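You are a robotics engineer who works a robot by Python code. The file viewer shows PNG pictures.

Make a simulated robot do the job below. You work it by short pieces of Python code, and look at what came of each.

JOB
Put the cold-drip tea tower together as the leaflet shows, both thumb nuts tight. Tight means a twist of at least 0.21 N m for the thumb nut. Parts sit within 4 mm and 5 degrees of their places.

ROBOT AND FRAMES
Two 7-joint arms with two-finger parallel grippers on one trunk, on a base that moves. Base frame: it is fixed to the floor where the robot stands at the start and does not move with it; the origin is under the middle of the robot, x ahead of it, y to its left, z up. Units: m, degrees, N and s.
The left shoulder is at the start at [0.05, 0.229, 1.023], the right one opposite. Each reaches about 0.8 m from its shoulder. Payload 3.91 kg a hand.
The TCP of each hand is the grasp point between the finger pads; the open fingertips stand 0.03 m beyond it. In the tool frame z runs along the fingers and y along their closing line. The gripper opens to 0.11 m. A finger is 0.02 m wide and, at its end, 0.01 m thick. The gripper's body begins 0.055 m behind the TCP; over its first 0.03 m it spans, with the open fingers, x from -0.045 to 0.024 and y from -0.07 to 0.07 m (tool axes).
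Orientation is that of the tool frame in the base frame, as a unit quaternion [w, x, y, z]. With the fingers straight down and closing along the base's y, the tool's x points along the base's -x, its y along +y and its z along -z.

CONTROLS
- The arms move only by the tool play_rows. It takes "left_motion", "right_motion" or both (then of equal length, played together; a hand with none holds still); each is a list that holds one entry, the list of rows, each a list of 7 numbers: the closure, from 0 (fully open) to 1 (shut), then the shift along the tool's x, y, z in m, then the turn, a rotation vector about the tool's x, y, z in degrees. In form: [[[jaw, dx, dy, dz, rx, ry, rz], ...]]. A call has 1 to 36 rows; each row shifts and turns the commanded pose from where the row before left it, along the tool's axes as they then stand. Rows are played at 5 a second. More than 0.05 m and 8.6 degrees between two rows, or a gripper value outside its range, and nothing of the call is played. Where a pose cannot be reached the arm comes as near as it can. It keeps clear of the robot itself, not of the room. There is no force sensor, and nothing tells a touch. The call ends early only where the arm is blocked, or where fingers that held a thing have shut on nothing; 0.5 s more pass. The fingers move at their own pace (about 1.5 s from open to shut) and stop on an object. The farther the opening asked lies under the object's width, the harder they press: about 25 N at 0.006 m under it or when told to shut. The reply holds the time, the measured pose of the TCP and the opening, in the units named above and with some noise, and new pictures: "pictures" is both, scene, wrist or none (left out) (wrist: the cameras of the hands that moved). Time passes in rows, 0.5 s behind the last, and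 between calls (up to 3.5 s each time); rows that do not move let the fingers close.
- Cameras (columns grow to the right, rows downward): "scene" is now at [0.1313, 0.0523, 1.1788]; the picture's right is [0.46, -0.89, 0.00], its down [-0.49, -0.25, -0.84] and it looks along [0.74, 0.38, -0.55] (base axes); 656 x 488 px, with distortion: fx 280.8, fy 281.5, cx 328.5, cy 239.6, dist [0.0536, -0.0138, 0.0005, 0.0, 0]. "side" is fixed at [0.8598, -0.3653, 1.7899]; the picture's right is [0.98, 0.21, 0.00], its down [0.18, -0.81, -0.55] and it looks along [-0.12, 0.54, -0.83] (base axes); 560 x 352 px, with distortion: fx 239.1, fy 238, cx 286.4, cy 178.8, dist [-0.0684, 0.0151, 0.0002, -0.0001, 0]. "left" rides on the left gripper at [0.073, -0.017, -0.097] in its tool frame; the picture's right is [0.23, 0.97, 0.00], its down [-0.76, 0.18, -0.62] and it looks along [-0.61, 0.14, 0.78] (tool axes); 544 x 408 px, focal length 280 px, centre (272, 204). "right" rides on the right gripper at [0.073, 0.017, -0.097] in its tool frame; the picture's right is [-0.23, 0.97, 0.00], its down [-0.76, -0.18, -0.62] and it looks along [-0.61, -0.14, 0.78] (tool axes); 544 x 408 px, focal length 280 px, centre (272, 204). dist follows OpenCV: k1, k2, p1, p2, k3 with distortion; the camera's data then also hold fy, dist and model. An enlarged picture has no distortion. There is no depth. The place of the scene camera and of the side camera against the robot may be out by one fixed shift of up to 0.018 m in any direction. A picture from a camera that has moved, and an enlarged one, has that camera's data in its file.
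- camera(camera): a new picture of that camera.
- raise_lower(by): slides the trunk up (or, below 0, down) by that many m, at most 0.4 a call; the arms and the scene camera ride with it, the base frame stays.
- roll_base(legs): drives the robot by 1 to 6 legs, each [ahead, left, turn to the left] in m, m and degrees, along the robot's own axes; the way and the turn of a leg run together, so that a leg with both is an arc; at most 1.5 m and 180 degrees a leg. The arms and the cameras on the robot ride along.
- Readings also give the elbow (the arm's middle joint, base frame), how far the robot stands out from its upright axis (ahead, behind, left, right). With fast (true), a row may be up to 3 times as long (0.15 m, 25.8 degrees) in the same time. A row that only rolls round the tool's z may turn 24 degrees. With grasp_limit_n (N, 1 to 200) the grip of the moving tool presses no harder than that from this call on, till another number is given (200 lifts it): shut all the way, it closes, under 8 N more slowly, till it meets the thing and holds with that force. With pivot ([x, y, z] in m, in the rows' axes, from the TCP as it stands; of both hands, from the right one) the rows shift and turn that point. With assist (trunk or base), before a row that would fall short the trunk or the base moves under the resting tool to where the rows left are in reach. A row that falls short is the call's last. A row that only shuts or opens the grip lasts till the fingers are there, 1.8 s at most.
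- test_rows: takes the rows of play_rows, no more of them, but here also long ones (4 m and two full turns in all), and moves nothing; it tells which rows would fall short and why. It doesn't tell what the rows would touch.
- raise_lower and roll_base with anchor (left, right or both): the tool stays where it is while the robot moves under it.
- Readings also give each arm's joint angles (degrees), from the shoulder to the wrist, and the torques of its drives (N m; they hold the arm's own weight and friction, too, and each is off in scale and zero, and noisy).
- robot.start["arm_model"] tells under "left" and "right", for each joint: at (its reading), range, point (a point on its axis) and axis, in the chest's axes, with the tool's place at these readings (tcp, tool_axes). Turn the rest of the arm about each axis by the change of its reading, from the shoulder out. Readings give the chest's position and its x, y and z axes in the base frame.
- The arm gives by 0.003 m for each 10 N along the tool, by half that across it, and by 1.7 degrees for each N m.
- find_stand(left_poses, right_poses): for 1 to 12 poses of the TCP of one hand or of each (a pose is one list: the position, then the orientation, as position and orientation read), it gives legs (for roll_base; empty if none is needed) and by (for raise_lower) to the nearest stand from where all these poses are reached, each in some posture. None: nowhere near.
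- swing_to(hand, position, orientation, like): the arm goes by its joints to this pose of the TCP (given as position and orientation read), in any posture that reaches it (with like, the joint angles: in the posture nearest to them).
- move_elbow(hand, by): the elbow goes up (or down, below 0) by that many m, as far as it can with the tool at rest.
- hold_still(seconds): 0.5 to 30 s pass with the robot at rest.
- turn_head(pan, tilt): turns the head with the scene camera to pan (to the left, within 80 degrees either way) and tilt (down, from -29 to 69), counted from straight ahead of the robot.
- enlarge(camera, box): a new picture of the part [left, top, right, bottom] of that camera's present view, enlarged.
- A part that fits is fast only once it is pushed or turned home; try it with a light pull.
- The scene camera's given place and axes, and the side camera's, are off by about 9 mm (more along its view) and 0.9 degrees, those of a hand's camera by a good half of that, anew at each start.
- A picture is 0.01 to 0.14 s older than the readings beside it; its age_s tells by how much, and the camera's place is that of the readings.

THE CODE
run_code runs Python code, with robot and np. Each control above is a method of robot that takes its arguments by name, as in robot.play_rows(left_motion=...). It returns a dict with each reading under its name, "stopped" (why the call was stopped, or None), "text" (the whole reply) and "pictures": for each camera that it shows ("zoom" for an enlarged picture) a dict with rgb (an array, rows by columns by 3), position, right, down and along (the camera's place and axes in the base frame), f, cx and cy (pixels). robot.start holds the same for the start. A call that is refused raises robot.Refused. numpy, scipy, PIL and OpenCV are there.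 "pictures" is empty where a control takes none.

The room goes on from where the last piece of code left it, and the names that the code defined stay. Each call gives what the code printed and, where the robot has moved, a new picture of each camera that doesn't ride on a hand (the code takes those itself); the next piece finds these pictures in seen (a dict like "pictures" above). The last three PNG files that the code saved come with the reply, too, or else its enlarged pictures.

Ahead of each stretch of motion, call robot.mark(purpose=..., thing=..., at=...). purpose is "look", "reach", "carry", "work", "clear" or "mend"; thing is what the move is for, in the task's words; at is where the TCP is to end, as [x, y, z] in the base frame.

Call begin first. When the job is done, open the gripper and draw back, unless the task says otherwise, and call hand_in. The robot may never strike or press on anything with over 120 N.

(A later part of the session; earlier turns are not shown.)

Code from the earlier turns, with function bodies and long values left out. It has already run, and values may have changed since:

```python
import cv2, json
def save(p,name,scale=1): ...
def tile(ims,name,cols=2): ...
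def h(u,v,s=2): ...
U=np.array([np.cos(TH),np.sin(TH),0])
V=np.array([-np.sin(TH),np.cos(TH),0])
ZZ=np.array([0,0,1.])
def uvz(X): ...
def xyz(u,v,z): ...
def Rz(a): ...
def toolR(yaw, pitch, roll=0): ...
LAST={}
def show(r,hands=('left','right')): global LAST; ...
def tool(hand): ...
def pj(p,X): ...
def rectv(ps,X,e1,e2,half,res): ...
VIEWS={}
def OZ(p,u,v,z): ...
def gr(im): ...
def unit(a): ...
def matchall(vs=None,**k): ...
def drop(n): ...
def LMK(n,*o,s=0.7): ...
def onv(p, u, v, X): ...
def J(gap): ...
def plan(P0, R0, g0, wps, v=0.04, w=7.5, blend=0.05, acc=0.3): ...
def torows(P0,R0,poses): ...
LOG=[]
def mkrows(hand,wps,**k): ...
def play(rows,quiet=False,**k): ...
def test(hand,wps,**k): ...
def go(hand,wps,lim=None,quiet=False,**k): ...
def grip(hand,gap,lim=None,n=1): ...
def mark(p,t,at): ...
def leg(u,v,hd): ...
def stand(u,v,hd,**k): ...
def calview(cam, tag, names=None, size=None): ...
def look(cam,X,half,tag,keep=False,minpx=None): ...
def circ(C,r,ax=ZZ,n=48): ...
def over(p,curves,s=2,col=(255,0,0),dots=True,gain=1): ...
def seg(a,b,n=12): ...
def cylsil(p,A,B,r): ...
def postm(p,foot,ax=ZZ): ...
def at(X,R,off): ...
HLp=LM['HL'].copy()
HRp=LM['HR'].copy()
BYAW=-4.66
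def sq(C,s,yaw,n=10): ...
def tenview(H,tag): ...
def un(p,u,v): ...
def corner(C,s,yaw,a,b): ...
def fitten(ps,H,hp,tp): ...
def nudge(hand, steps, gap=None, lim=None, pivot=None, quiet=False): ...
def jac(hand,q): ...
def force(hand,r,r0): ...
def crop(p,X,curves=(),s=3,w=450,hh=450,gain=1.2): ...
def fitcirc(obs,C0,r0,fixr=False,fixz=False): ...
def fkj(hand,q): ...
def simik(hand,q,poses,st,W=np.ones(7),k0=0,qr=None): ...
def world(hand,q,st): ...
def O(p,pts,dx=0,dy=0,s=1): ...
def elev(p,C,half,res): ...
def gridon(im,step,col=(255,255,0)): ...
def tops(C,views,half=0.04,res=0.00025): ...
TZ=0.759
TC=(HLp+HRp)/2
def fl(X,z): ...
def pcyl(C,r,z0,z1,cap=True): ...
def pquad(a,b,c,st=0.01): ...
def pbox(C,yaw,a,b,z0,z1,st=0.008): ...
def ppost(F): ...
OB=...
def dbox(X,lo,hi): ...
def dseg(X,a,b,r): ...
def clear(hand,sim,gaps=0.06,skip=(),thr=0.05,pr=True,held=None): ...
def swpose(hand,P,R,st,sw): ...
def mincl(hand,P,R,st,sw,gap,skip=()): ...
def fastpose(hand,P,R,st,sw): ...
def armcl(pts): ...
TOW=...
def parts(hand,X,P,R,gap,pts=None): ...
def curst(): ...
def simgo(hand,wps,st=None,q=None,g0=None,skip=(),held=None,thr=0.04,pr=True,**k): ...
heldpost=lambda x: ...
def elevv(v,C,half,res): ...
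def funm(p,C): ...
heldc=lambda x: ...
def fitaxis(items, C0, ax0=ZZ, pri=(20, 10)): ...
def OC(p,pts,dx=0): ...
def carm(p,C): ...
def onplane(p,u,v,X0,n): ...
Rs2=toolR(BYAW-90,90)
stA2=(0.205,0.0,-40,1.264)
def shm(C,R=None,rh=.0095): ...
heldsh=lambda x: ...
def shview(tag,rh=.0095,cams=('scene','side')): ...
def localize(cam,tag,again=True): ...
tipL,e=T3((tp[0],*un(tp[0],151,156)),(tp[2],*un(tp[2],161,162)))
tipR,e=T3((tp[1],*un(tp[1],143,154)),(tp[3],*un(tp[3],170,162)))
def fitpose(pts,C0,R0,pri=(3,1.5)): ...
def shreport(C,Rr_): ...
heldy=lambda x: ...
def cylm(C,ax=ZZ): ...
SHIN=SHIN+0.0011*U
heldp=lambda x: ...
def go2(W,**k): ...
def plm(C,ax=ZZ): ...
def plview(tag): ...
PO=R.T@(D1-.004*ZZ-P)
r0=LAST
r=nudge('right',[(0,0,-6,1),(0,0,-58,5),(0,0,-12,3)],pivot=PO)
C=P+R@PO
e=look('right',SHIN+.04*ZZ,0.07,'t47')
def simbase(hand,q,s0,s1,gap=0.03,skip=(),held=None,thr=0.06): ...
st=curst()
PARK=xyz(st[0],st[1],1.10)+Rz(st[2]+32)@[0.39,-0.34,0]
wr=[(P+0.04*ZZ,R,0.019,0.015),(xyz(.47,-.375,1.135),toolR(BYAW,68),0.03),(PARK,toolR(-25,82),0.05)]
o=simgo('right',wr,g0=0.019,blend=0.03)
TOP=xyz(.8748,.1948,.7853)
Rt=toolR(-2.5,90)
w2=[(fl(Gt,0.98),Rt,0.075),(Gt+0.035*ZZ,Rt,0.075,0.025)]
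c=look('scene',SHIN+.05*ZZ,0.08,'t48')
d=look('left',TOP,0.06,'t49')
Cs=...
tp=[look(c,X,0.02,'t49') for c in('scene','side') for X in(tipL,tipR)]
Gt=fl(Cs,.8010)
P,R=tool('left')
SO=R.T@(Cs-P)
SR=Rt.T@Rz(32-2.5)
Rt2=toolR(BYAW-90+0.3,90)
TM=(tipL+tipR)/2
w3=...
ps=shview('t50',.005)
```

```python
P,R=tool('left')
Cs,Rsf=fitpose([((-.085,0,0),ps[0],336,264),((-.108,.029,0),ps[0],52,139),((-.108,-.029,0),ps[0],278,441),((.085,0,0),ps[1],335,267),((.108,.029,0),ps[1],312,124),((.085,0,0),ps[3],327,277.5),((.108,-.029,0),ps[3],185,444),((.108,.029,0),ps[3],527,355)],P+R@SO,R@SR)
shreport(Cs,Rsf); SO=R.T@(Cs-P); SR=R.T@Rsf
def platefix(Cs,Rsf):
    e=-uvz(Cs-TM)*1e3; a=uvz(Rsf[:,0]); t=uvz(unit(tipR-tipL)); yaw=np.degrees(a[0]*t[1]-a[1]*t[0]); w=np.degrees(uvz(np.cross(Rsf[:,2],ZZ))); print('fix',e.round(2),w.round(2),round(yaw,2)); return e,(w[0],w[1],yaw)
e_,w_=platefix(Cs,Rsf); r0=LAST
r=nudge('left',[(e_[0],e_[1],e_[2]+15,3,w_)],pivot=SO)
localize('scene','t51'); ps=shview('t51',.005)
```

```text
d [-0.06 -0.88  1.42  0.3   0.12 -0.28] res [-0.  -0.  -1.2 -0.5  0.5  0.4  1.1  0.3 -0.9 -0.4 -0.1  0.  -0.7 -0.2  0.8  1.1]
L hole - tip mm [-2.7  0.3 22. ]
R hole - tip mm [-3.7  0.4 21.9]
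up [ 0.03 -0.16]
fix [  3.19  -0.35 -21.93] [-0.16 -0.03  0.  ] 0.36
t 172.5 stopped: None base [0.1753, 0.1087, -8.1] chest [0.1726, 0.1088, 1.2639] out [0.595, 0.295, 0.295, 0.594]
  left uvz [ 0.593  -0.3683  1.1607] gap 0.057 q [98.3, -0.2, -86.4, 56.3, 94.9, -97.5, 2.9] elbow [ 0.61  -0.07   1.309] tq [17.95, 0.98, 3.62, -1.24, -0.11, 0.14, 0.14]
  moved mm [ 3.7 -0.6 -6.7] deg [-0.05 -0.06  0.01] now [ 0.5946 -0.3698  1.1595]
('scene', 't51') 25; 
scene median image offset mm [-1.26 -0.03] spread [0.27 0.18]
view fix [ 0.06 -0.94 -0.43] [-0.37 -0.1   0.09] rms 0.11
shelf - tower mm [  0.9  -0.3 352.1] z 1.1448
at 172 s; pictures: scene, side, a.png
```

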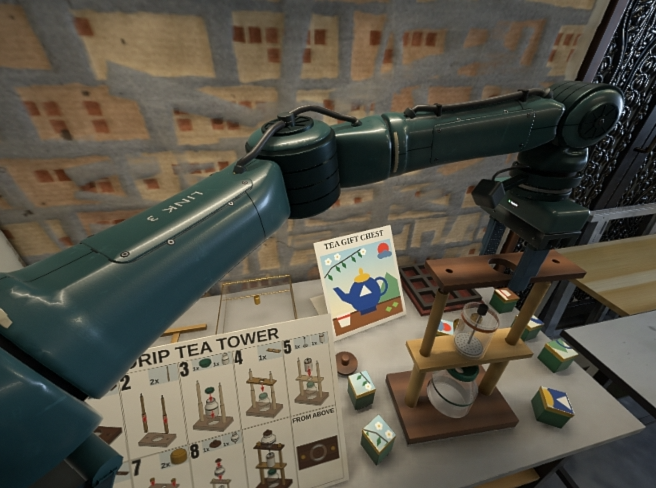

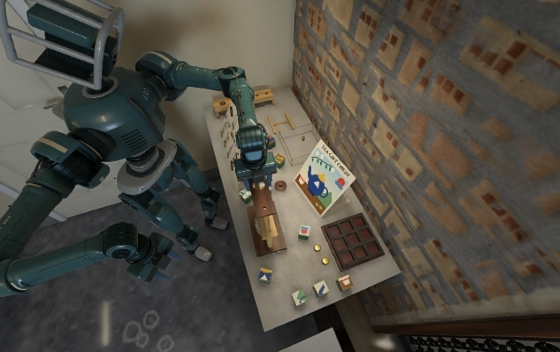

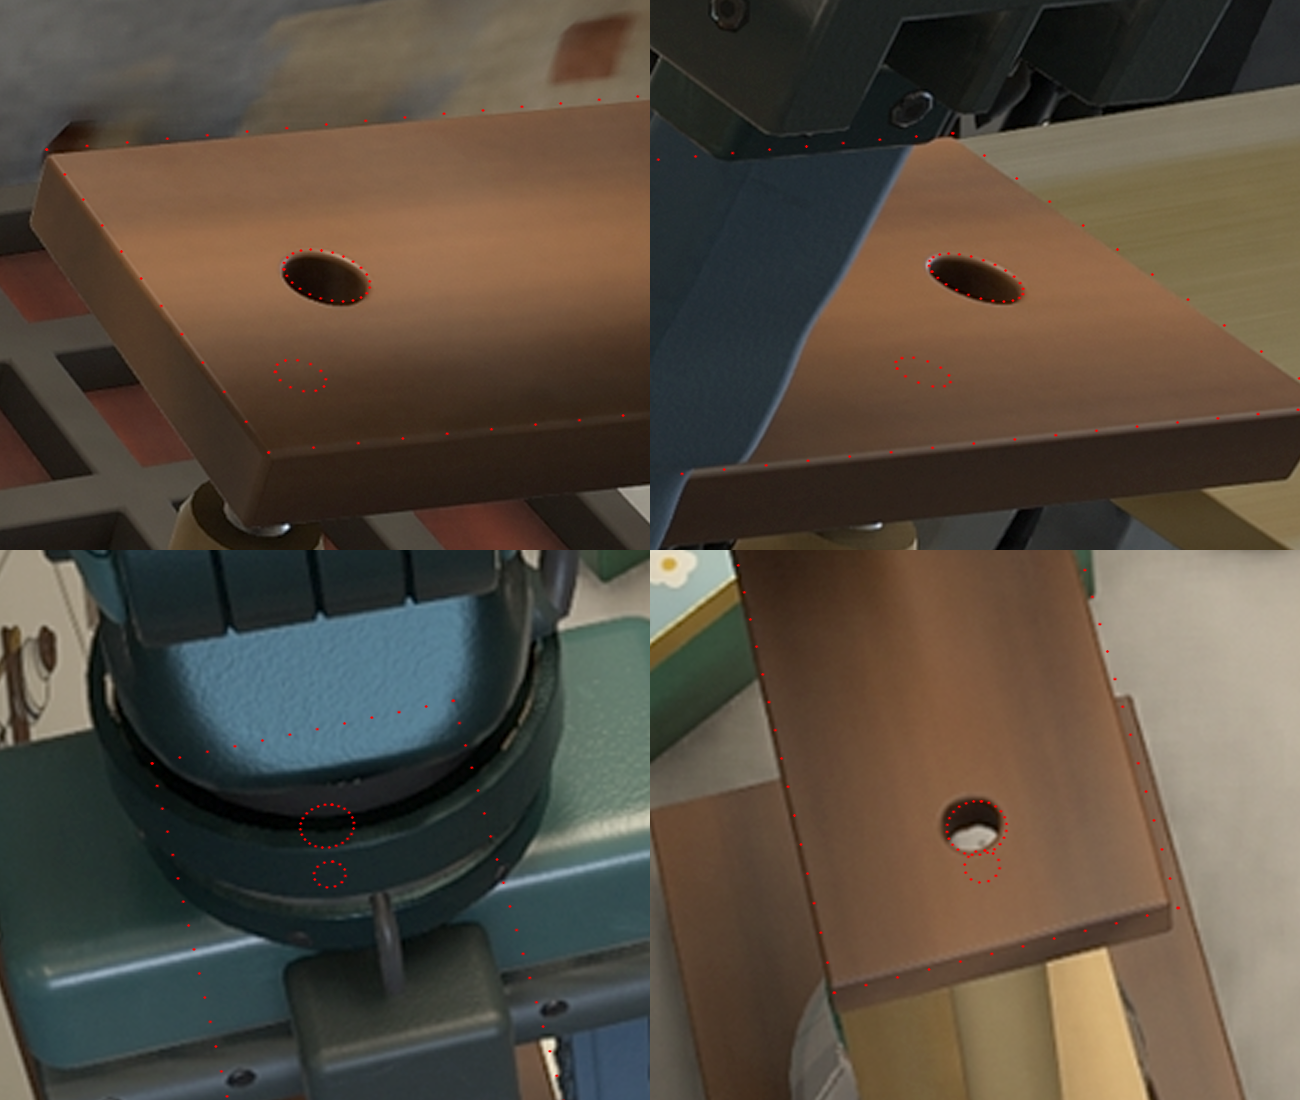

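```python
P,R=tool('left')
Cs,Rsf=fitpose([((-.085,0,0),ps[0],326,278),((-.108,.029,0),ps[0],46,154),((-.108,-.029,0),ps[0],268,454),((.085,0,0),ps[1],325,278),((.108,.029,0),ps[1],301,136),((.085,0,0),ps[3],322,274.5),((.108,-.029,0),ps[3],181,440),((.108,.029,0),ps[3],520,351)],P+R@SO,R@SR)
shreport(Cs,Rsf); SO=R.T@(Cs-P); SR=R.T@Rsf
e_,w_=platefix(Cs,Rsf); r0=LAST
assert np.abs(e_[:2]).max()<1.5
r=nudge('left',[(e_[0],e_[1],-1,1,(0,0,w_[2]/2)),(0,0,-7,4)],pivot=SO); F=force('left',r,r0)
if F[2]>-3.5:
    r=nudge('left',[(0,0,-14,3),(0,0,-6,3)],pivot=SO); F=force('left',r,r0)
localize('scene','t52'); ps=shview('t52',.005)
```

```text
d [-0.78  0.79  0.35  0.08  0.42  0.13] res [-0.  -0.  -0.7 -0.3  0.4  0.3  0.3  0.3 -0.1 -0.3 -0.2 -0.2 -0.6 -0.5  1.   1. ]
L hole - tip mm [ 0.1  0.6 15.6]
R hole - tip mm [-0.6  0.6 15.5]
up [ 0.39 -0.19]
fix [  0.24  -0.57 -15.56] [-0.19 -0.39  0.  ] 0.22
t 173.6 stopped: None base [0.1753, 0.1087, -8.1] chest [0.1727, 0.1087, 1.2638] out [0.595, 0.295, 0.295, 0.594]
  left uvz [ 0.5936 -0.3691  1.1517] gap 0.057 q [97.5, 0.0, -86.7, 56.6, 94.3, -96.8, 3.0] elbow [ 0.61  -0.07   1.304] tq [18.55, 1.43, 3.78, -1.22, -0.15, 0.14, 0.12]
  moved mm [-0.3  0.4 -8.1] deg [0.05 0.05 0.04] now [ 0.5943 -0.3694  1.1514]
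  hand pushes (N, uvz) [0.3 0.9 0.9] twist [-0.18  0.01 -0.02]
t 175.1 stopped: None base [0.1753, 0.1087, -8.1] chest [0.1723, 0.1088, 1.2639] out [0.595, 0.295, 0.295, 0.594]
  left uvz [ 0.5937 -0.3685  1.1334] gap 0.057 q [95.5, 0.4, -87.2, 57.8, 93.1, -95.2, 3.5] elbow [ 0.616 -0.071  1.292] tq [16.5, 0.9, 2.72, -1.33, -0.09, 0.04, 0.09]
  moved mm [ -0.9   0.6 -19.5] deg [ 0.06  0.11 -0.04] now [ 0.5934 -0.3688  1.1319]
  hand pushes (N, uvz) [ 0.3 -0.2 -2.9] twist [ 0.15  0.06 -0.05]
('scene', 't52') 23; 
scene median image offset mm [-1.24 -0.01] spread [0.31 0.22]
view fix [ 0.23 -0.94 -0.52] [-0.43  0.04  0.06] rms 0.1
shelf - tower mm [ -1.1   1.5 324.9] z 1.1176
at 175 s; pictures: scene, side, a.png
```

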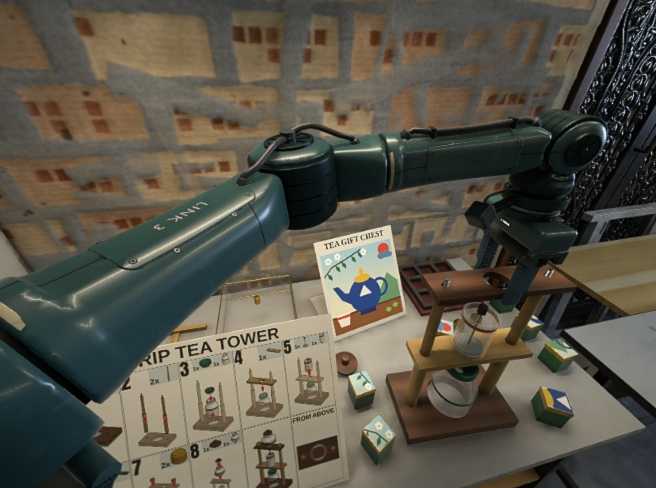

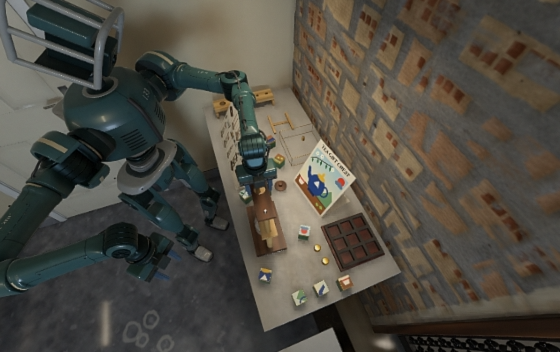

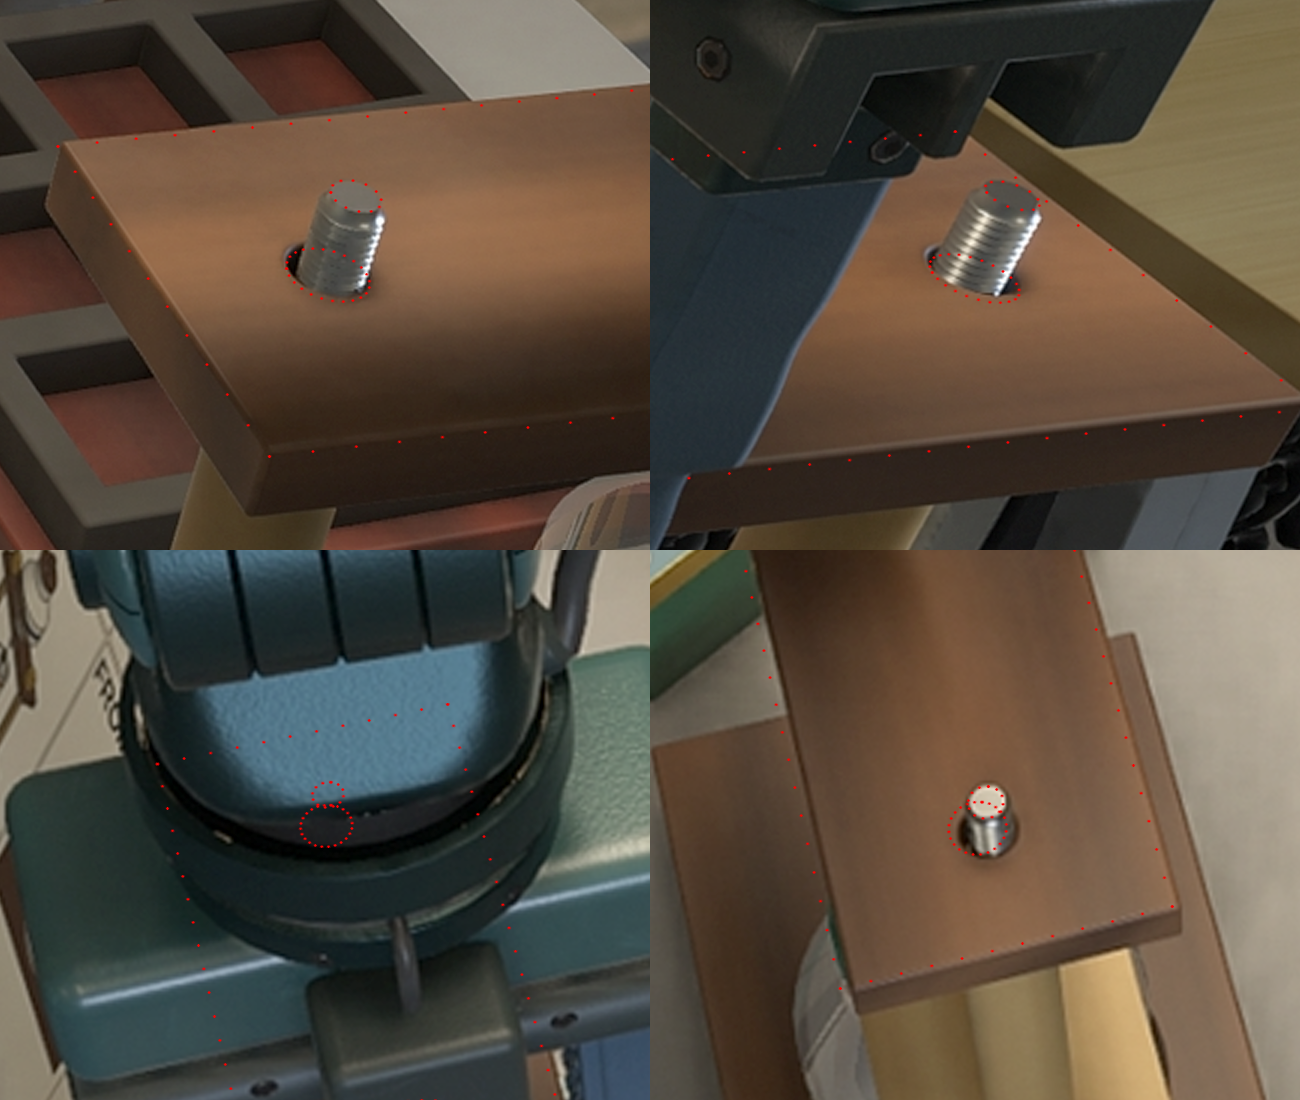

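```python
P,R=tool('left'); st=curst()
LP=xyz(.72,-.03,1.19)
mark('clear','top plate',LP)
grip('left',0.08)
OB['topIn']=TOW['topIn']
NUT=[xyz(.7723,-.5302,TZ),xyz(.781,-.5922,TZ)]; NY=[]
ims=[]
for N in NUT:
    im=rectv(VIEWS[('side','t2')],fl(N,.780),-V,-U,0.02,0.0001)[0]; g=cv2.GaussianBlur(im[...,0].astype(np.float32),(0,0),2); th=np.radians(np.arange(0,360,2.)); rr=np.arange(95,135,.5)
    pol=cv2.remap(g,(200-np.sin(th)[:,None]*rr).astype(np.float32),(200-np.cos(th)[:,None]*rr).astype(np.float32),cv2.INTER_LINEAR); rad=rr[np.argmin(np.gradient(pol,axis=1),1)]
    z=(rad*np.exp(12j*th)).mean(); vy=np.degrees(np.angle(z))/12; NY.append((vy+15)%30); print('corner at',vy.round(1),'flat at',NY[-1].round(1),abs(z).round(2),rad.mean())
    im=im.copy()
    for k in range(12): cv2.circle(im,(int(200-150*np.sin(np.radians(vy+30*k))),int(200-150*np.cos(np.radians(vy+30*k)))),2,(255,0,0),-1)
    ims.append(im)
tile(ims,'a.png')
stC=(0.245,-0.355,-4,1.264)
wl=[(P+0.06*ZZ,R,0.08,0.02),(xyz(.64,-.25,1.21),toolR(-70,80),0.09),(LP,toolR(-25,62),0.11)]
o=simgo('left',wl,blend=0.03)
simbase('left',o[-1][0],st,stC,0.11); simbase('right',LAST['right_joint angles'],st,stC,0.05)
for ni,tip in((0,tipL),(1,tipR)):
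  for yw in(0,30,60):
    Rn=toolR(NY[ni]+yw,90); Gn=fl(NUT[ni],.7935)
    print(ni,yw)
    w=[(xyz(.76,-.62,0.97),Rn,0.05),(Gn+0.06*ZZ,Rn,0.046),(Gn,Rn,0.046)]
    o=simgo('right',w,stC,skip=('table',f'nut{ni}'))
  w=[(fl(Gn,1.18)-0.03*V,Rn,.029),(fl(tip,1.22),Rn,.029),(fl(tip,1.16),Rn,.029)]
  o=simgo('right',w,stC,o[-1][0],skip=('table',f'nut{ni}'))
```

```text
t 175.9 stopped: None base [0.1753, 0.1087, -8.1] chest [0.1726, 0.1088, 1.2638] out [0.595, 0.295, 0.295, 0.594]
  left uvz [ 0.5944 -0.3684  1.1314] gap 0.0801 q [95.3, 0.5, -87.3, 58.0, 93.0, -95.0, 4.1] elbow [ 0.614 -0.069  1.294] tq [18.82, 1.4, 3.64, -1.65, -0.07, 0.09, 0.08]
corner at -13.7 flat at 1.3 0.66 118.28333333333333
corner at 7.7 flat at 22.7 0.73 118.27777777777777
  q end [102.  74. -82. 129.  78. -93.  69.] elbow [0.658 0.3   1.288] margins [ 68.  23.  60.  15.  68.  15. 103.] min|q6| 93.0 err 0.0
  clearance mm [(10, 'finger', 'topIn', 0)]
  base move: left ends [ 0.6794 -0.0749  1.1901] thigh to table mm 47
  clearance mm []
  base move: right ends [ 0.6088 -0.7234  1.1   ] thigh to table mm 47
  clearance mm []
0 0
  q end [  68.   14. -109.   50.  -92.   58. -145.] elbow [ 0.555 -0.663  1.143] margins [64. 37. 38. 23. 72. 30. 27.] min|q6| 58.0 err 0.0
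  clearance mm [(9, 'finger', 'nut1', 38), (16, 'finger', 'tin2', 38), (30, 'body', 'tin2', 38)]
0 30
  q end [  68.   14. -109.   50.  -91.   58. -172.] elbow [ 0.555 -0.663  1.144] margins [64. 37. 38. 23. 72. 30.  0.] min|q6| 58.0 err 0.0
  clearance mm [(8, 'finger', 'nut1', 38), (15, 'finger', 'tin2', 34), (30, 'finger', 'tray', 36), (31, 'body', 'tin2', 38)]
0 60
  q end [  69.   14. -111.   50.  -90.   57. -172.] elbow [ 0.557 -0.662  1.147] margins [64. 37. 36. 23. 73. 30.  0.] min|q6| 57.0 err 0.0
  clearance mm [(8, 'finger', 'nut1', 38), (15, 'finger', 'tin2', 34), (30, 'finger', 'tray', 36), (31, 'body', 'tin2', 38)]
  q end [  92.   -2.  -77.   93.  -87.  103. -150.] elbow [ 0.589 -0.578  1.281] margins [73. 20. 36. 48. 74.  6.  0.] min|q6| 57.0 err 0.0
  clearance mm [(8, 'finger', 'nut1', 0), (10, 'finger', 'postL', 65), (12, 'finger', 'topIn', 65), (14, 'finger', 'tin2', 0), (29, 'finger', 'tray', 1), (32, 'body', 'tin2', 0)]
1 0
  q end [  68.   19. -108.   47.  -89.   57. -172.] elbow [ 0.547 -0.69   1.145] margins [64. 42. 39. 23. 72. 30.  0.] min|q6| 57.0 err 0.0
  clearance mm [(9, 'finger', 'nut0', 36), (26, 'finger', 'tray', 34), (35, 'body', 'tin6', 36), (40, 'finger', 'tin6', 35)]
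1 30
  q end [  67.   19. -107.   47.  -90.   58. -172.] elbow [ 0.546 -0.69   1.144] margins [64. 42. 39. 23. 72. 30.  0.] min|q6| 58.0 err 0.0
  clearance mm [(9, 'finger', 'nut0', 36), (26, 'finger', 'tray', 34), (36, 'body', 'tin6', 36), (40, 'finger', 'tin6', 35)]
1 60
  q end [  67.   19. -107.   47.  -90.   58. -172.] elbow [ 0.546 -0.69   1.144] margins [64. 42. 39. 23. 73. 30.  0.] min|q6| 58.0 err 0.0
  clearance mm [(9, 'finger', 'nut0', 40), (26, 'finger', 'tray', 38), (36, 'body', 'tin6', 40), (40, 'finger', 'tin6', 39)]
  q end [  81.   26.  -63.  119.  -87.  114. -172.] elbow [ 0.553 -0.727  1.226] margins [75. 43. 40. 25. 73.  0.  0.] min|q6| 58.0 err 0.0073
  clearance mm [(8, 'finger', 'nut0', 0), (10, 'finger', 'postR', 59), (12, 'finger', 'topIn', 59), (25, 'finger', 'tray', 1), (36, 'finger', 'tin6', 4), (37, 'body', 'tin6', 0)]
at 176 s; pictures: scene, side, a.png
```

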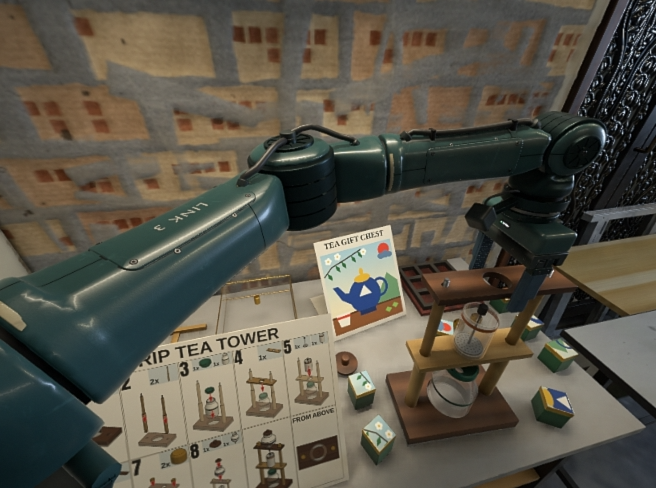

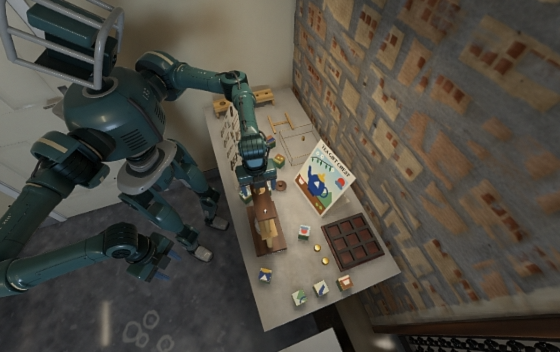

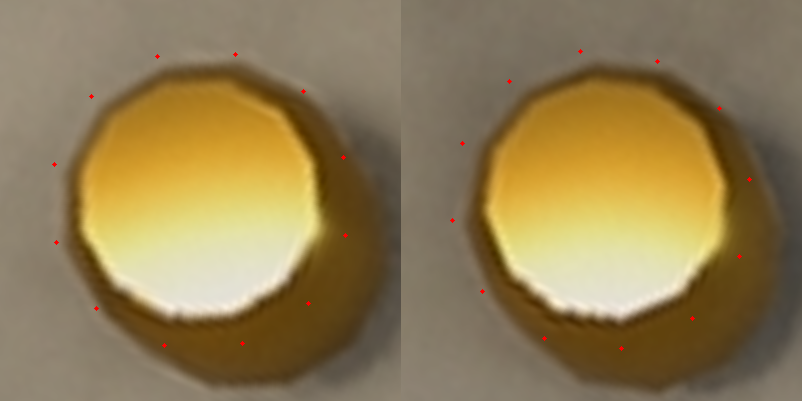

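```python
LP=xyz(.745,.06,1.19)
wl=[(P+0.06*ZZ,R,0.08,0.02),(xyz(.65,-.24,1.21),toolR(-70,80),0.09),(LP,toolR(-15,62),0.11)]
o=simgo('left',wl,blend=0.03); simbase('left',o[-1][0],st,stC,0.11)
mark('clear','top plate',LP)
go('left',wl,blend=0.03)
localize('scene','t53')
tp=[look(c,X,0.02,'t53') for c in('scene','side') for X in(tipL,tipR)]
tile([crop(p,X,[circ(X,.003,n=12)],s=4,w=320,hh=320) for p,X in zip(tp,(tipL,tipR)*2)],'c.png',4)
Rn=toolR(NY[0]-30,90); Gn=fl(NUT[0],.7935)
mark('reach','thumb nut',Gn)
stand(*stC[:3])
w=[(xyz(.765,-.60,0.97),Rn,0.05),(Gn+0.08*ZZ,Rn,0.044),(Gn+0.035*ZZ,Rn,0.044,0.02)]
simgo('right',w+[(Gn,Rn,.044)],skip=('table','nut0'))
go('right',w)
def nutm(C,yaw,R=None):
    R=Rz(32+yaw) if R is None else R; a=np.radians(15+30*np.arange(12)); return [np.array([C+R@[r*np.cos(t),r*np.sin(t),z]]) for t in a for r,z in((.012,.022),(.0148,.001))]
e=look('right',fl(NUT[0],.772),0.035,'t54'); save(over(e,nutm(NUT[0],NY[0]),gain=1.3),'a.png')
localize('scene','t54')
tp2=[look('scene',X,0.02,'t54') for X in(tipL,tipR)]
PB=[look('scene',X+0.02*ZZ,0.03,'t54') for X in(HLp,HRp)]
tile([crop(p,X,[circ(X,.003,n=12)],s=3,w=400,hh=400) for p,X in zip(tp2,(tipL,tipR))],'b.png')
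```

```text
q end [102.  90. -81. 131.  78. -94.  64.] elbow [0.606 0.366 1.271] margins [ 67.  23.  60.  13.  68.  15. 108.] min|q6| 94.0 err 0.0
  clearance mm [(10, 'finger', 'topIn', 0)]
  base move: left ends [0.6464 0.0125 1.1901] thigh to table mm 47
  clearance mm []
18 rows: every row is in reach
t 180.5 stopped: None base [0.1753, 0.1087, -8.1] chest [0.1727, 0.1089, 1.2629] out [0.425, 0.295, 0.601, 0.594]
  left uvz [0.7474 0.058  1.19  ] gap 0.1072 q [102.3, 89.3, -80.9, 130.2, 78.4, -94.0, 63.5] elbow [0.608 0.366 1.272] tq [6.56, -1.05, 3.91, -2.28, -0.5, 0.25, 0.13]
  at [0.7475 0.0568 1.1905] err mm [ 2.5 -3.2  0.5] deg [-0.35  0.03 -0.29]
('scene', 't53') 24; 
scene median image offset mm [-1.11 -0.02] spread [0.27 0.18]
view fix [ 0.13 -0.77 -0.47] [-0.49 -0.11  0.1 ] rms 0.09
t 187.8 stopped: stopped in leg 1: the robot was blocked; the commanded pose is now the measured one base [0.2998, -0.0893, 14.7] chest [0.2991, -0.0878, 1.2628] out [0.425, 0.295, 0.601, 0.594]
  left uvz [0.6846 0.0316 1.1907] gap 0.1072 q [102.3, 89.2, -80.9, 130.2, 78.5, -94.0, 63.5] elbow [0.438 0.26  1.268] tq [7.18, -0.4, 3.73, -2.84, -0.45, 0.23, 0.1]
  right uvz [ 0.476  -0.6739  1.0995] gap 0.0487 q [106.6, 79.0, -103.1, 121.5, -90.9, 84.8, -136.6] elbow [ 0.171 -0.774  1.281] tq [6.06, -1.88, 5.4, -0.38, -0.1, -0.11, -0.02]
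stand [ 0.2069 -0.2346] -17.3
time: 187.8
left_position: [0.5638, 0.3896, 1.1907]
left_orientation: [0.23, -0.33, 0.912, 0.08]
left_finger_gap: 0.1072
left_joint angles: [102.3, 89.2, -80.9, 130.2, 78.5, -94.0, 63.5]
left_joint torques: [7.18, -0.4, 3.73, -2.84, -0.45, 0.23, 0.1]
left_elbow: [0.2337, 0.4523, 1.2684]
right_position: [0.7608, -0.3192, 1.0995]
right_orientation: [0.07, -0.119, 0.99, 0.012]
right_finger_gap: 0.0487
right_joint angles: [106.6, 79.0, -103.1, 121.5, -90.9, 84.8, -136.6]
right_joint torques: [6.06, -1.88, 5.4, -0.38, -0.1, -0.11, -0.02]
right_elbow: [0.5554, -0.5661, 1.2809]
trunk travel left (down, up): [-0.482, 0.021]
robot x, y, heading: [0.2998, -0.0893, 14.7]
stands out: [0.425, 0.295, 0.601, 0.594]
chest position: [0.2991, -0.0878, 1.2628]
chest axes: [[0.9673, 0.2537, -0.0001], [-0.2537, 0.9673, 0.0003], [0.0002, -0.0003, 1.0]]
head pan, tilt: [27.1, 33.3]
stopped in leg 1: the robot was blocked; the commanded pose is now the measured one
Traceback (most recent call last):
  File "code85", line 12, in <module>
    stand(*stC[:3])
    ~~~~~^^^^^^^^^^
  File "code17", line 58, in stand
    if r['stopped']: print(r['text']); raise Exception('stopped')
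                                       ^^^^^^^^^^^^^^^^^^^^^^^^^^
Exception: stopped
at 188 s; pictures: scene, side, c.png
```

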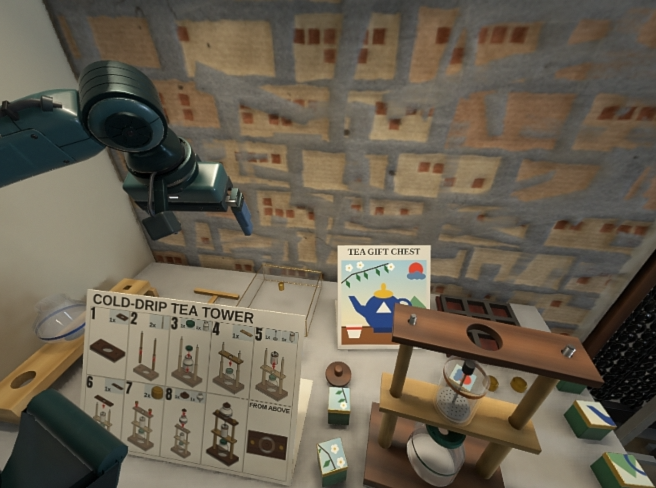

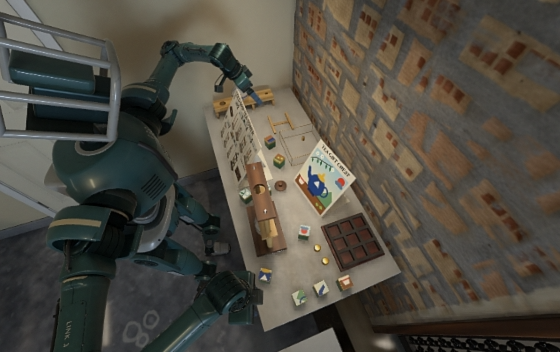

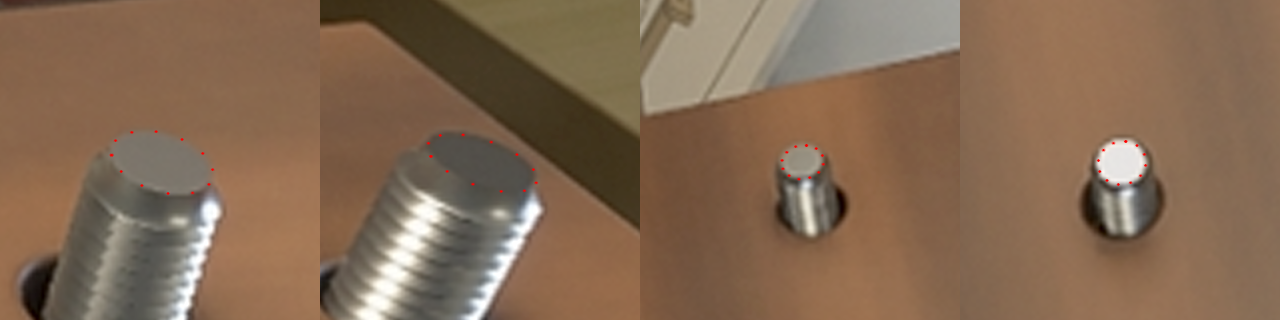

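```python
import inspect
print(curst())
print(list(OB.keys()))
```

```text
(np.float64(0.20712427416071158), np.float64(-0.23295747477468579), np.float64(-17.303680099813356), np.float64(1.2628))
['leaflet', 'card', 'postL', 'postR', 'base', 'carafe', 'lid', 'nut0', 'nut1', 'tray', 'glassbox', 'rack', 'globe', 'table', 'wall', 'tin0', 'tin1', 'tin2', 'tin3', 'tin4', 'tin5', 'tin6', 'tin7', 'tin8', 'funnel', 'shelfIn', 'cylIn', 'topIn']
at 188 s; pictures: none, as the robot has not moved
```

```python
localize('scene','t54')
a=look('scene',TM,0.12,'t54'); b=look('side',TM-[0,0,0.15],0.28,'t54')
cv=[tipL,tipR,circ(fl(TM,1.118),.0195)]
tile([over(a,cv,s=1.5),over(b,cv,s=1.5)],'a.png')
p=robot.camera(camera='scene')['pictures']['scene']; q=robot.camera(camera='side')['pictures']['side']
save(p,'b.png',2); save(q,'c.png',2)
```

```text
('scene', 't54') 28; 
scene median image offset mm [ 1.19 -1.18] spread [0.88 1.37]
view fix [-0.03 -1.04 -0.54] [0.36 0.13 4.17] rms 0.17
at 188 s; pictures: a.png, b.png, c.png
```

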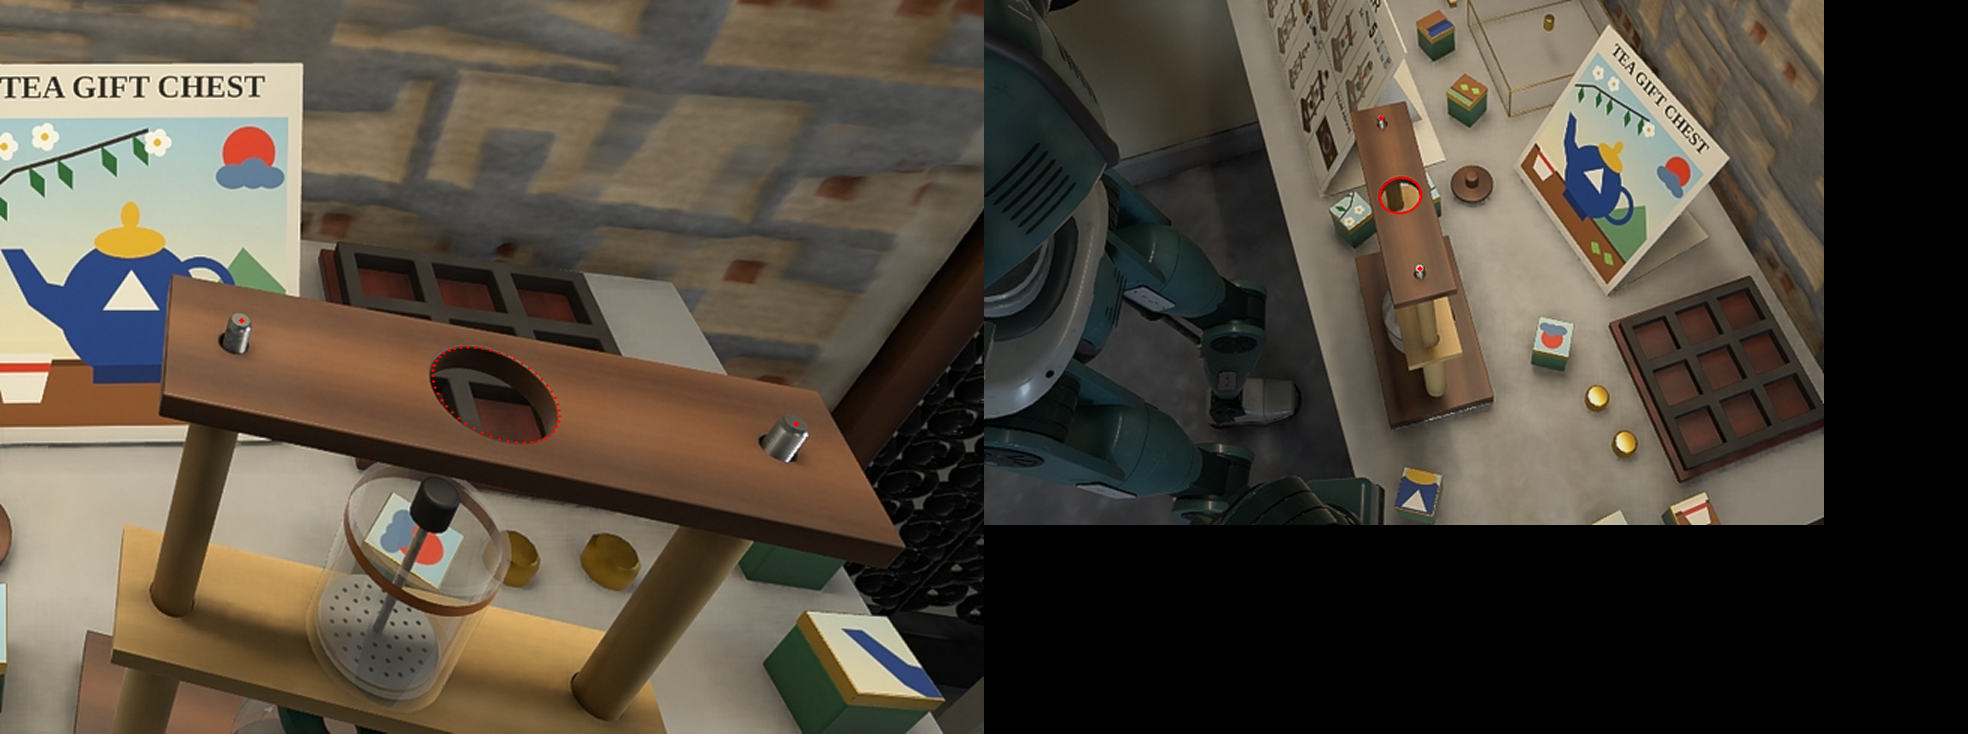

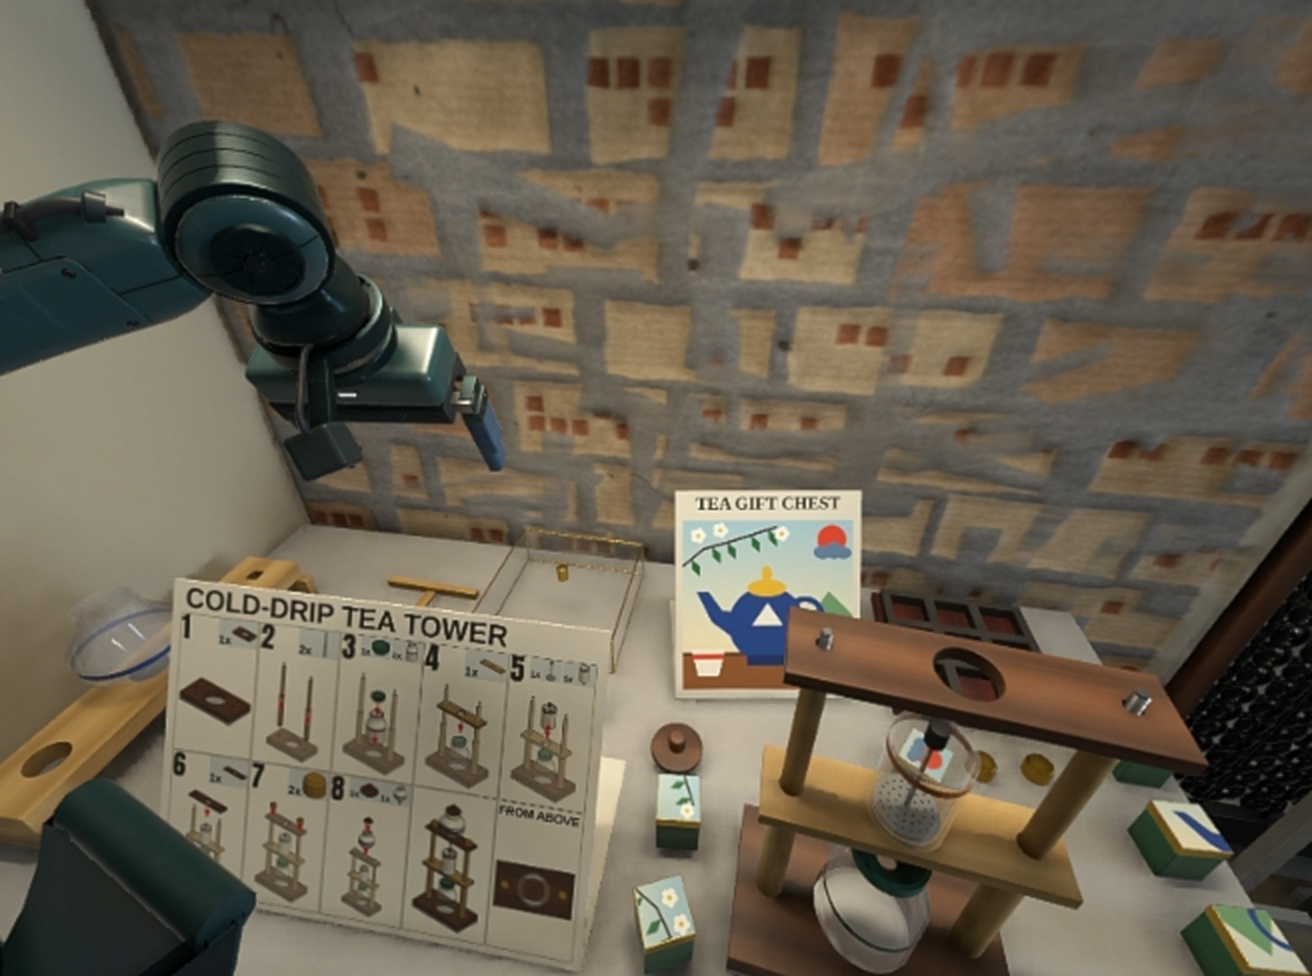

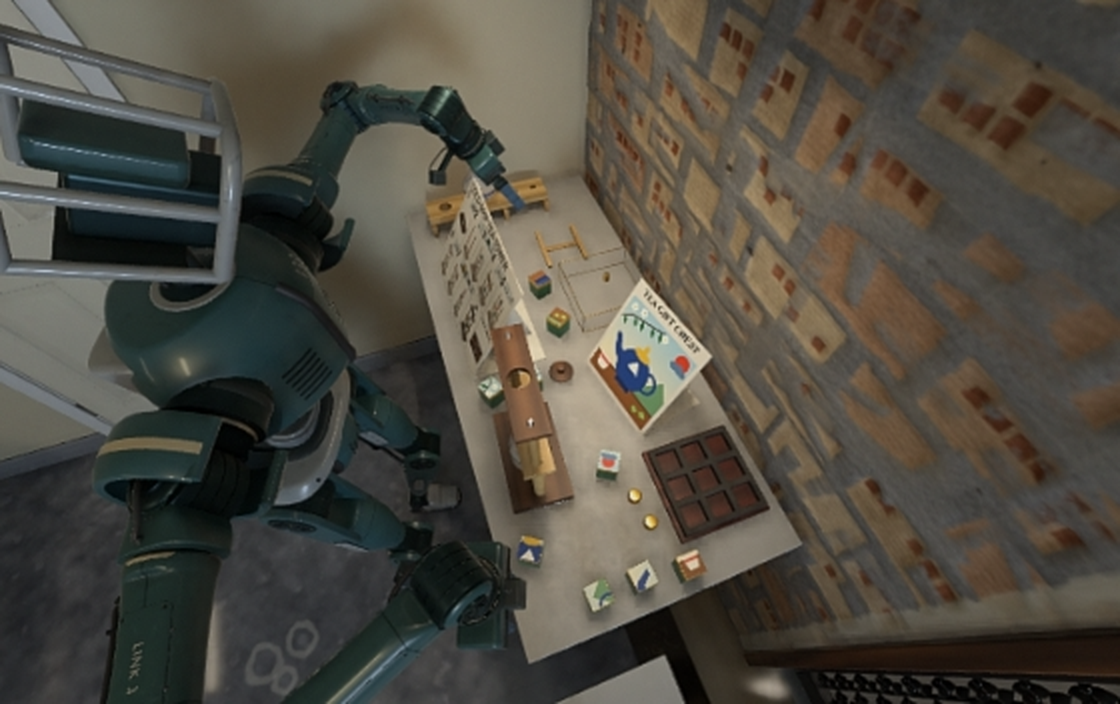

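```python
p=robot.camera(camera='right')['pictures']['right']; p.update(cam='right',tag='t54')
pl=robot.camera(camera='left')['pictures']['left']; pl.update(cam='left',tag='t54')
tile([over(p,[],s=2,gain=1.6),over(pl,[],s=2,gain=1.6)],'a.png')
b=look('side',xyz(0.35,-0.3,0.05),0.45,'t54'); save(over(b,[],s=2,gain=1.6),'b.png')
print(uvz(p['position']),uvz(pl['position']))
```

```text
[ 0.3992 -0.6316  1.1841] [ 0.5784 -0.0005  1.2427]
at 188 s; pictures: b.png
```

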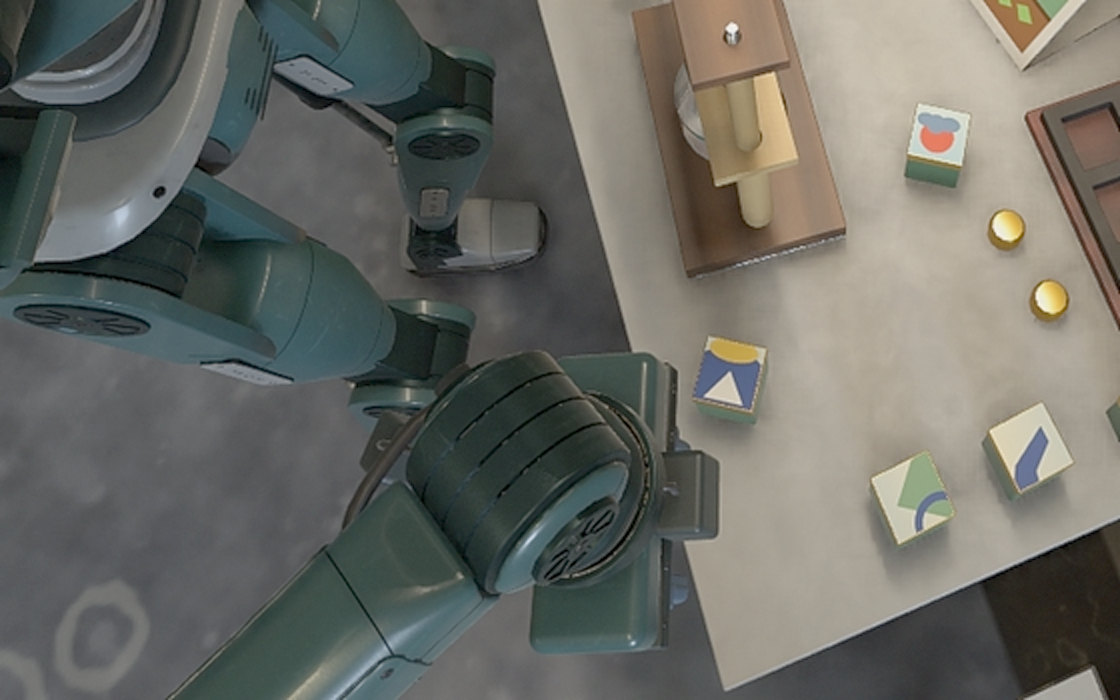

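View /tmp/a.png

```text
The path /tmp/a.png does not exist. Please provide a valid path.
```

```python
save(over(p,[],s=2,gain=1.8),'a.png')
print(uvz(OZ(b,*h(545,232),0.02)), uvz(OZ(b,*h(405,250),0.02)))
print(robot.start['text'][:1500])
```

```text
[ 0.3394 -0.1373  0.02  ] [ 0.1517 -0.0957  0.02  ]
time: 0.0
left_position: [0.519, 0.1815, 1.02]
left_orientation: [0.001, 0.0, 1.0, 0.0]
left_finger_gap: 0.11
left_joint angles: [100.6, 30.3, -71.6, 75.6, 93.4, -115.2, 47.5]
left_joint torques: [16.76, 0.22, 3.83, -1.3, -0.04, 0.07, 0.12]
left_elbow: [0.3225, 0.3714, 1.082]
right_position: [0.3755, -0.1808, 1.042]
right_orientation: [-0.001, 0.0, 1.0, 0.0]
right_finger_gap: 0.11
right_joint angles: [106.6, 43.7, -69.8, 108.3, -66.7, 115.2, -107.9]
right_joint torques: [8.89, -0.71, 4.64, -1.92, -0.01, 0.06, 0.03]
right_elbow: [0.2744, -0.4283, 1.096]
trunk travel left (down, up): [-0.243, 0.26]
robot x, y, heading: [-0.0012, 0.0009, -0.1]
stands out: [0.567, 0.295, 0.441, 0.497]
chest position: [-0.0008, 0.0003, 1.0226]
chest axes: [[1.0, 0.0, 0.0], [0.0, 1.0, 0.0], [0.0, 0.0, 1.0]]
head pan, tilt: [27.1, 33.3]
at 188 s; pictures: a.png
```

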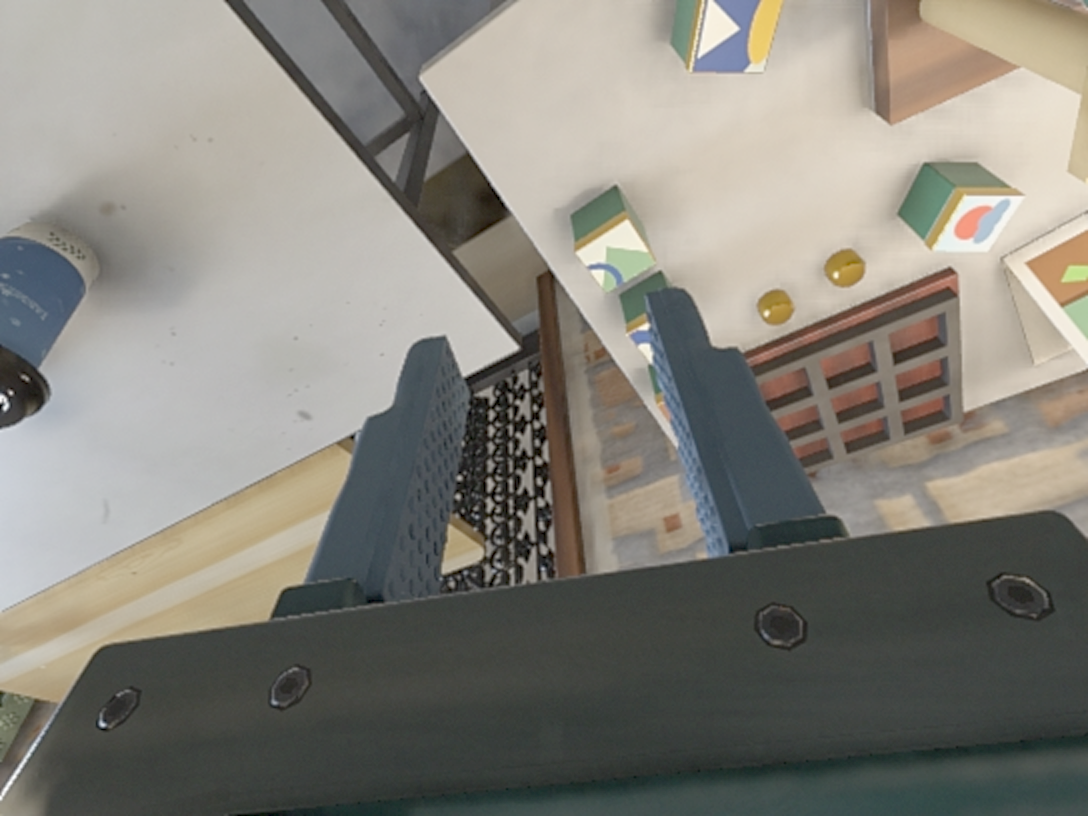

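```python
print(len(VIEWS), len(LOG))
tg=[xyz(0.2,-0.9,1.25),xyz(0.2,-0.95,0.9),xyz(0.3,-0.9,1.2)]
c=[]
for k,v in VIEWS.items():
    for j,p_ in enumerate(v):
        H,W=p_['rgb'].shape[:2]
        for i,X in enumerate(tg):
            if (X-np.array(p_['position']))@np.array(p_['along'])>0.05:
                uv=pj(p_,X)
                if 0<uv[0]<W and 0<uv[1]<H: c.append((k,j,i,uv.round()))
print(c[:30])
s=robot.camera(camera='side')['pictures']['side']; s.update(cam='side',tag='x')
for uv in [(0,351),(140,351),(280,351),(420,351)]:
    print(uv,[uvz(OZ(s,*uv,z)).round(2) for z in(0,0.76,1.28)])
```

```text
31 73
[(('right', 't0'), 6, 1, array([ 59., 192.])), (('right', 't1'), 6, 2, array([118., 331.]))]
(0, 351) [array([-1.2, -0.3, -0. ]), array([-0.46, -0.5 ,  0.76]), array([ 0.05, -0.63,  1.28])]
(140, 351) [array([-0.35, -0.59,  0.  ]), array([ 0.03, -0.66,  0.76]), array([ 0.28, -0.72,  1.28])]
(280, 351) [array([ 0.47, -0.87,  0.  ]), array([ 0.5 , -0.83,  0.76]), array([ 0.52, -0.8 ,  1.28])]
(420, 351) [array([ 1.3 , -1.19,  0.  ]), array([ 0.97, -1.01,  0.76]), array([ 0.75, -0.89,  1.28])]
at 188 s; pictures: none, as the robot has not moved
```

```python
mark('look','thumb nut',LAST['right_position'])
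r=robot.turn_head(pan=-52,tilt=33.3); show(r)
p=r['pictures']['scene']; p.update(cam='scene',tag='t55'); save(over(p,[],s=2,gain=1.3),'a.png'); print(uvz(p['position']))
```

```text
t 189.7 stopped: None base [0.2999, -0.0894, 14.7] chest [0.2989, -0.0875, 1.2628] out [0.425, 0.295, 0.601, 0.594]
  left uvz [0.6847 0.0319 1.1906] gap 0.1072 q [102.3, 89.3, -80.9, 130.2, 78.5, -94.0, 63.5] elbow [0.438 0.26  1.268] tq [7.1, -0.79, 3.94, -2.66, -0.46, 0.31, 0.08]
  right uvz [ 0.4761 -0.6736  1.0996] gap 0.0487 q [106.6, 79.0, -103.1, 121.5, -91.0, 84.8, -136.6] elbow [ 0.171 -0.774  1.281] tq [6.05, -1.85, 5.17, -0.15, -0.13, -0.04, 0.04]
[ 0.2749 -0.3483  1.4184]
at 190 s; pictures: scene, side, a.png
```

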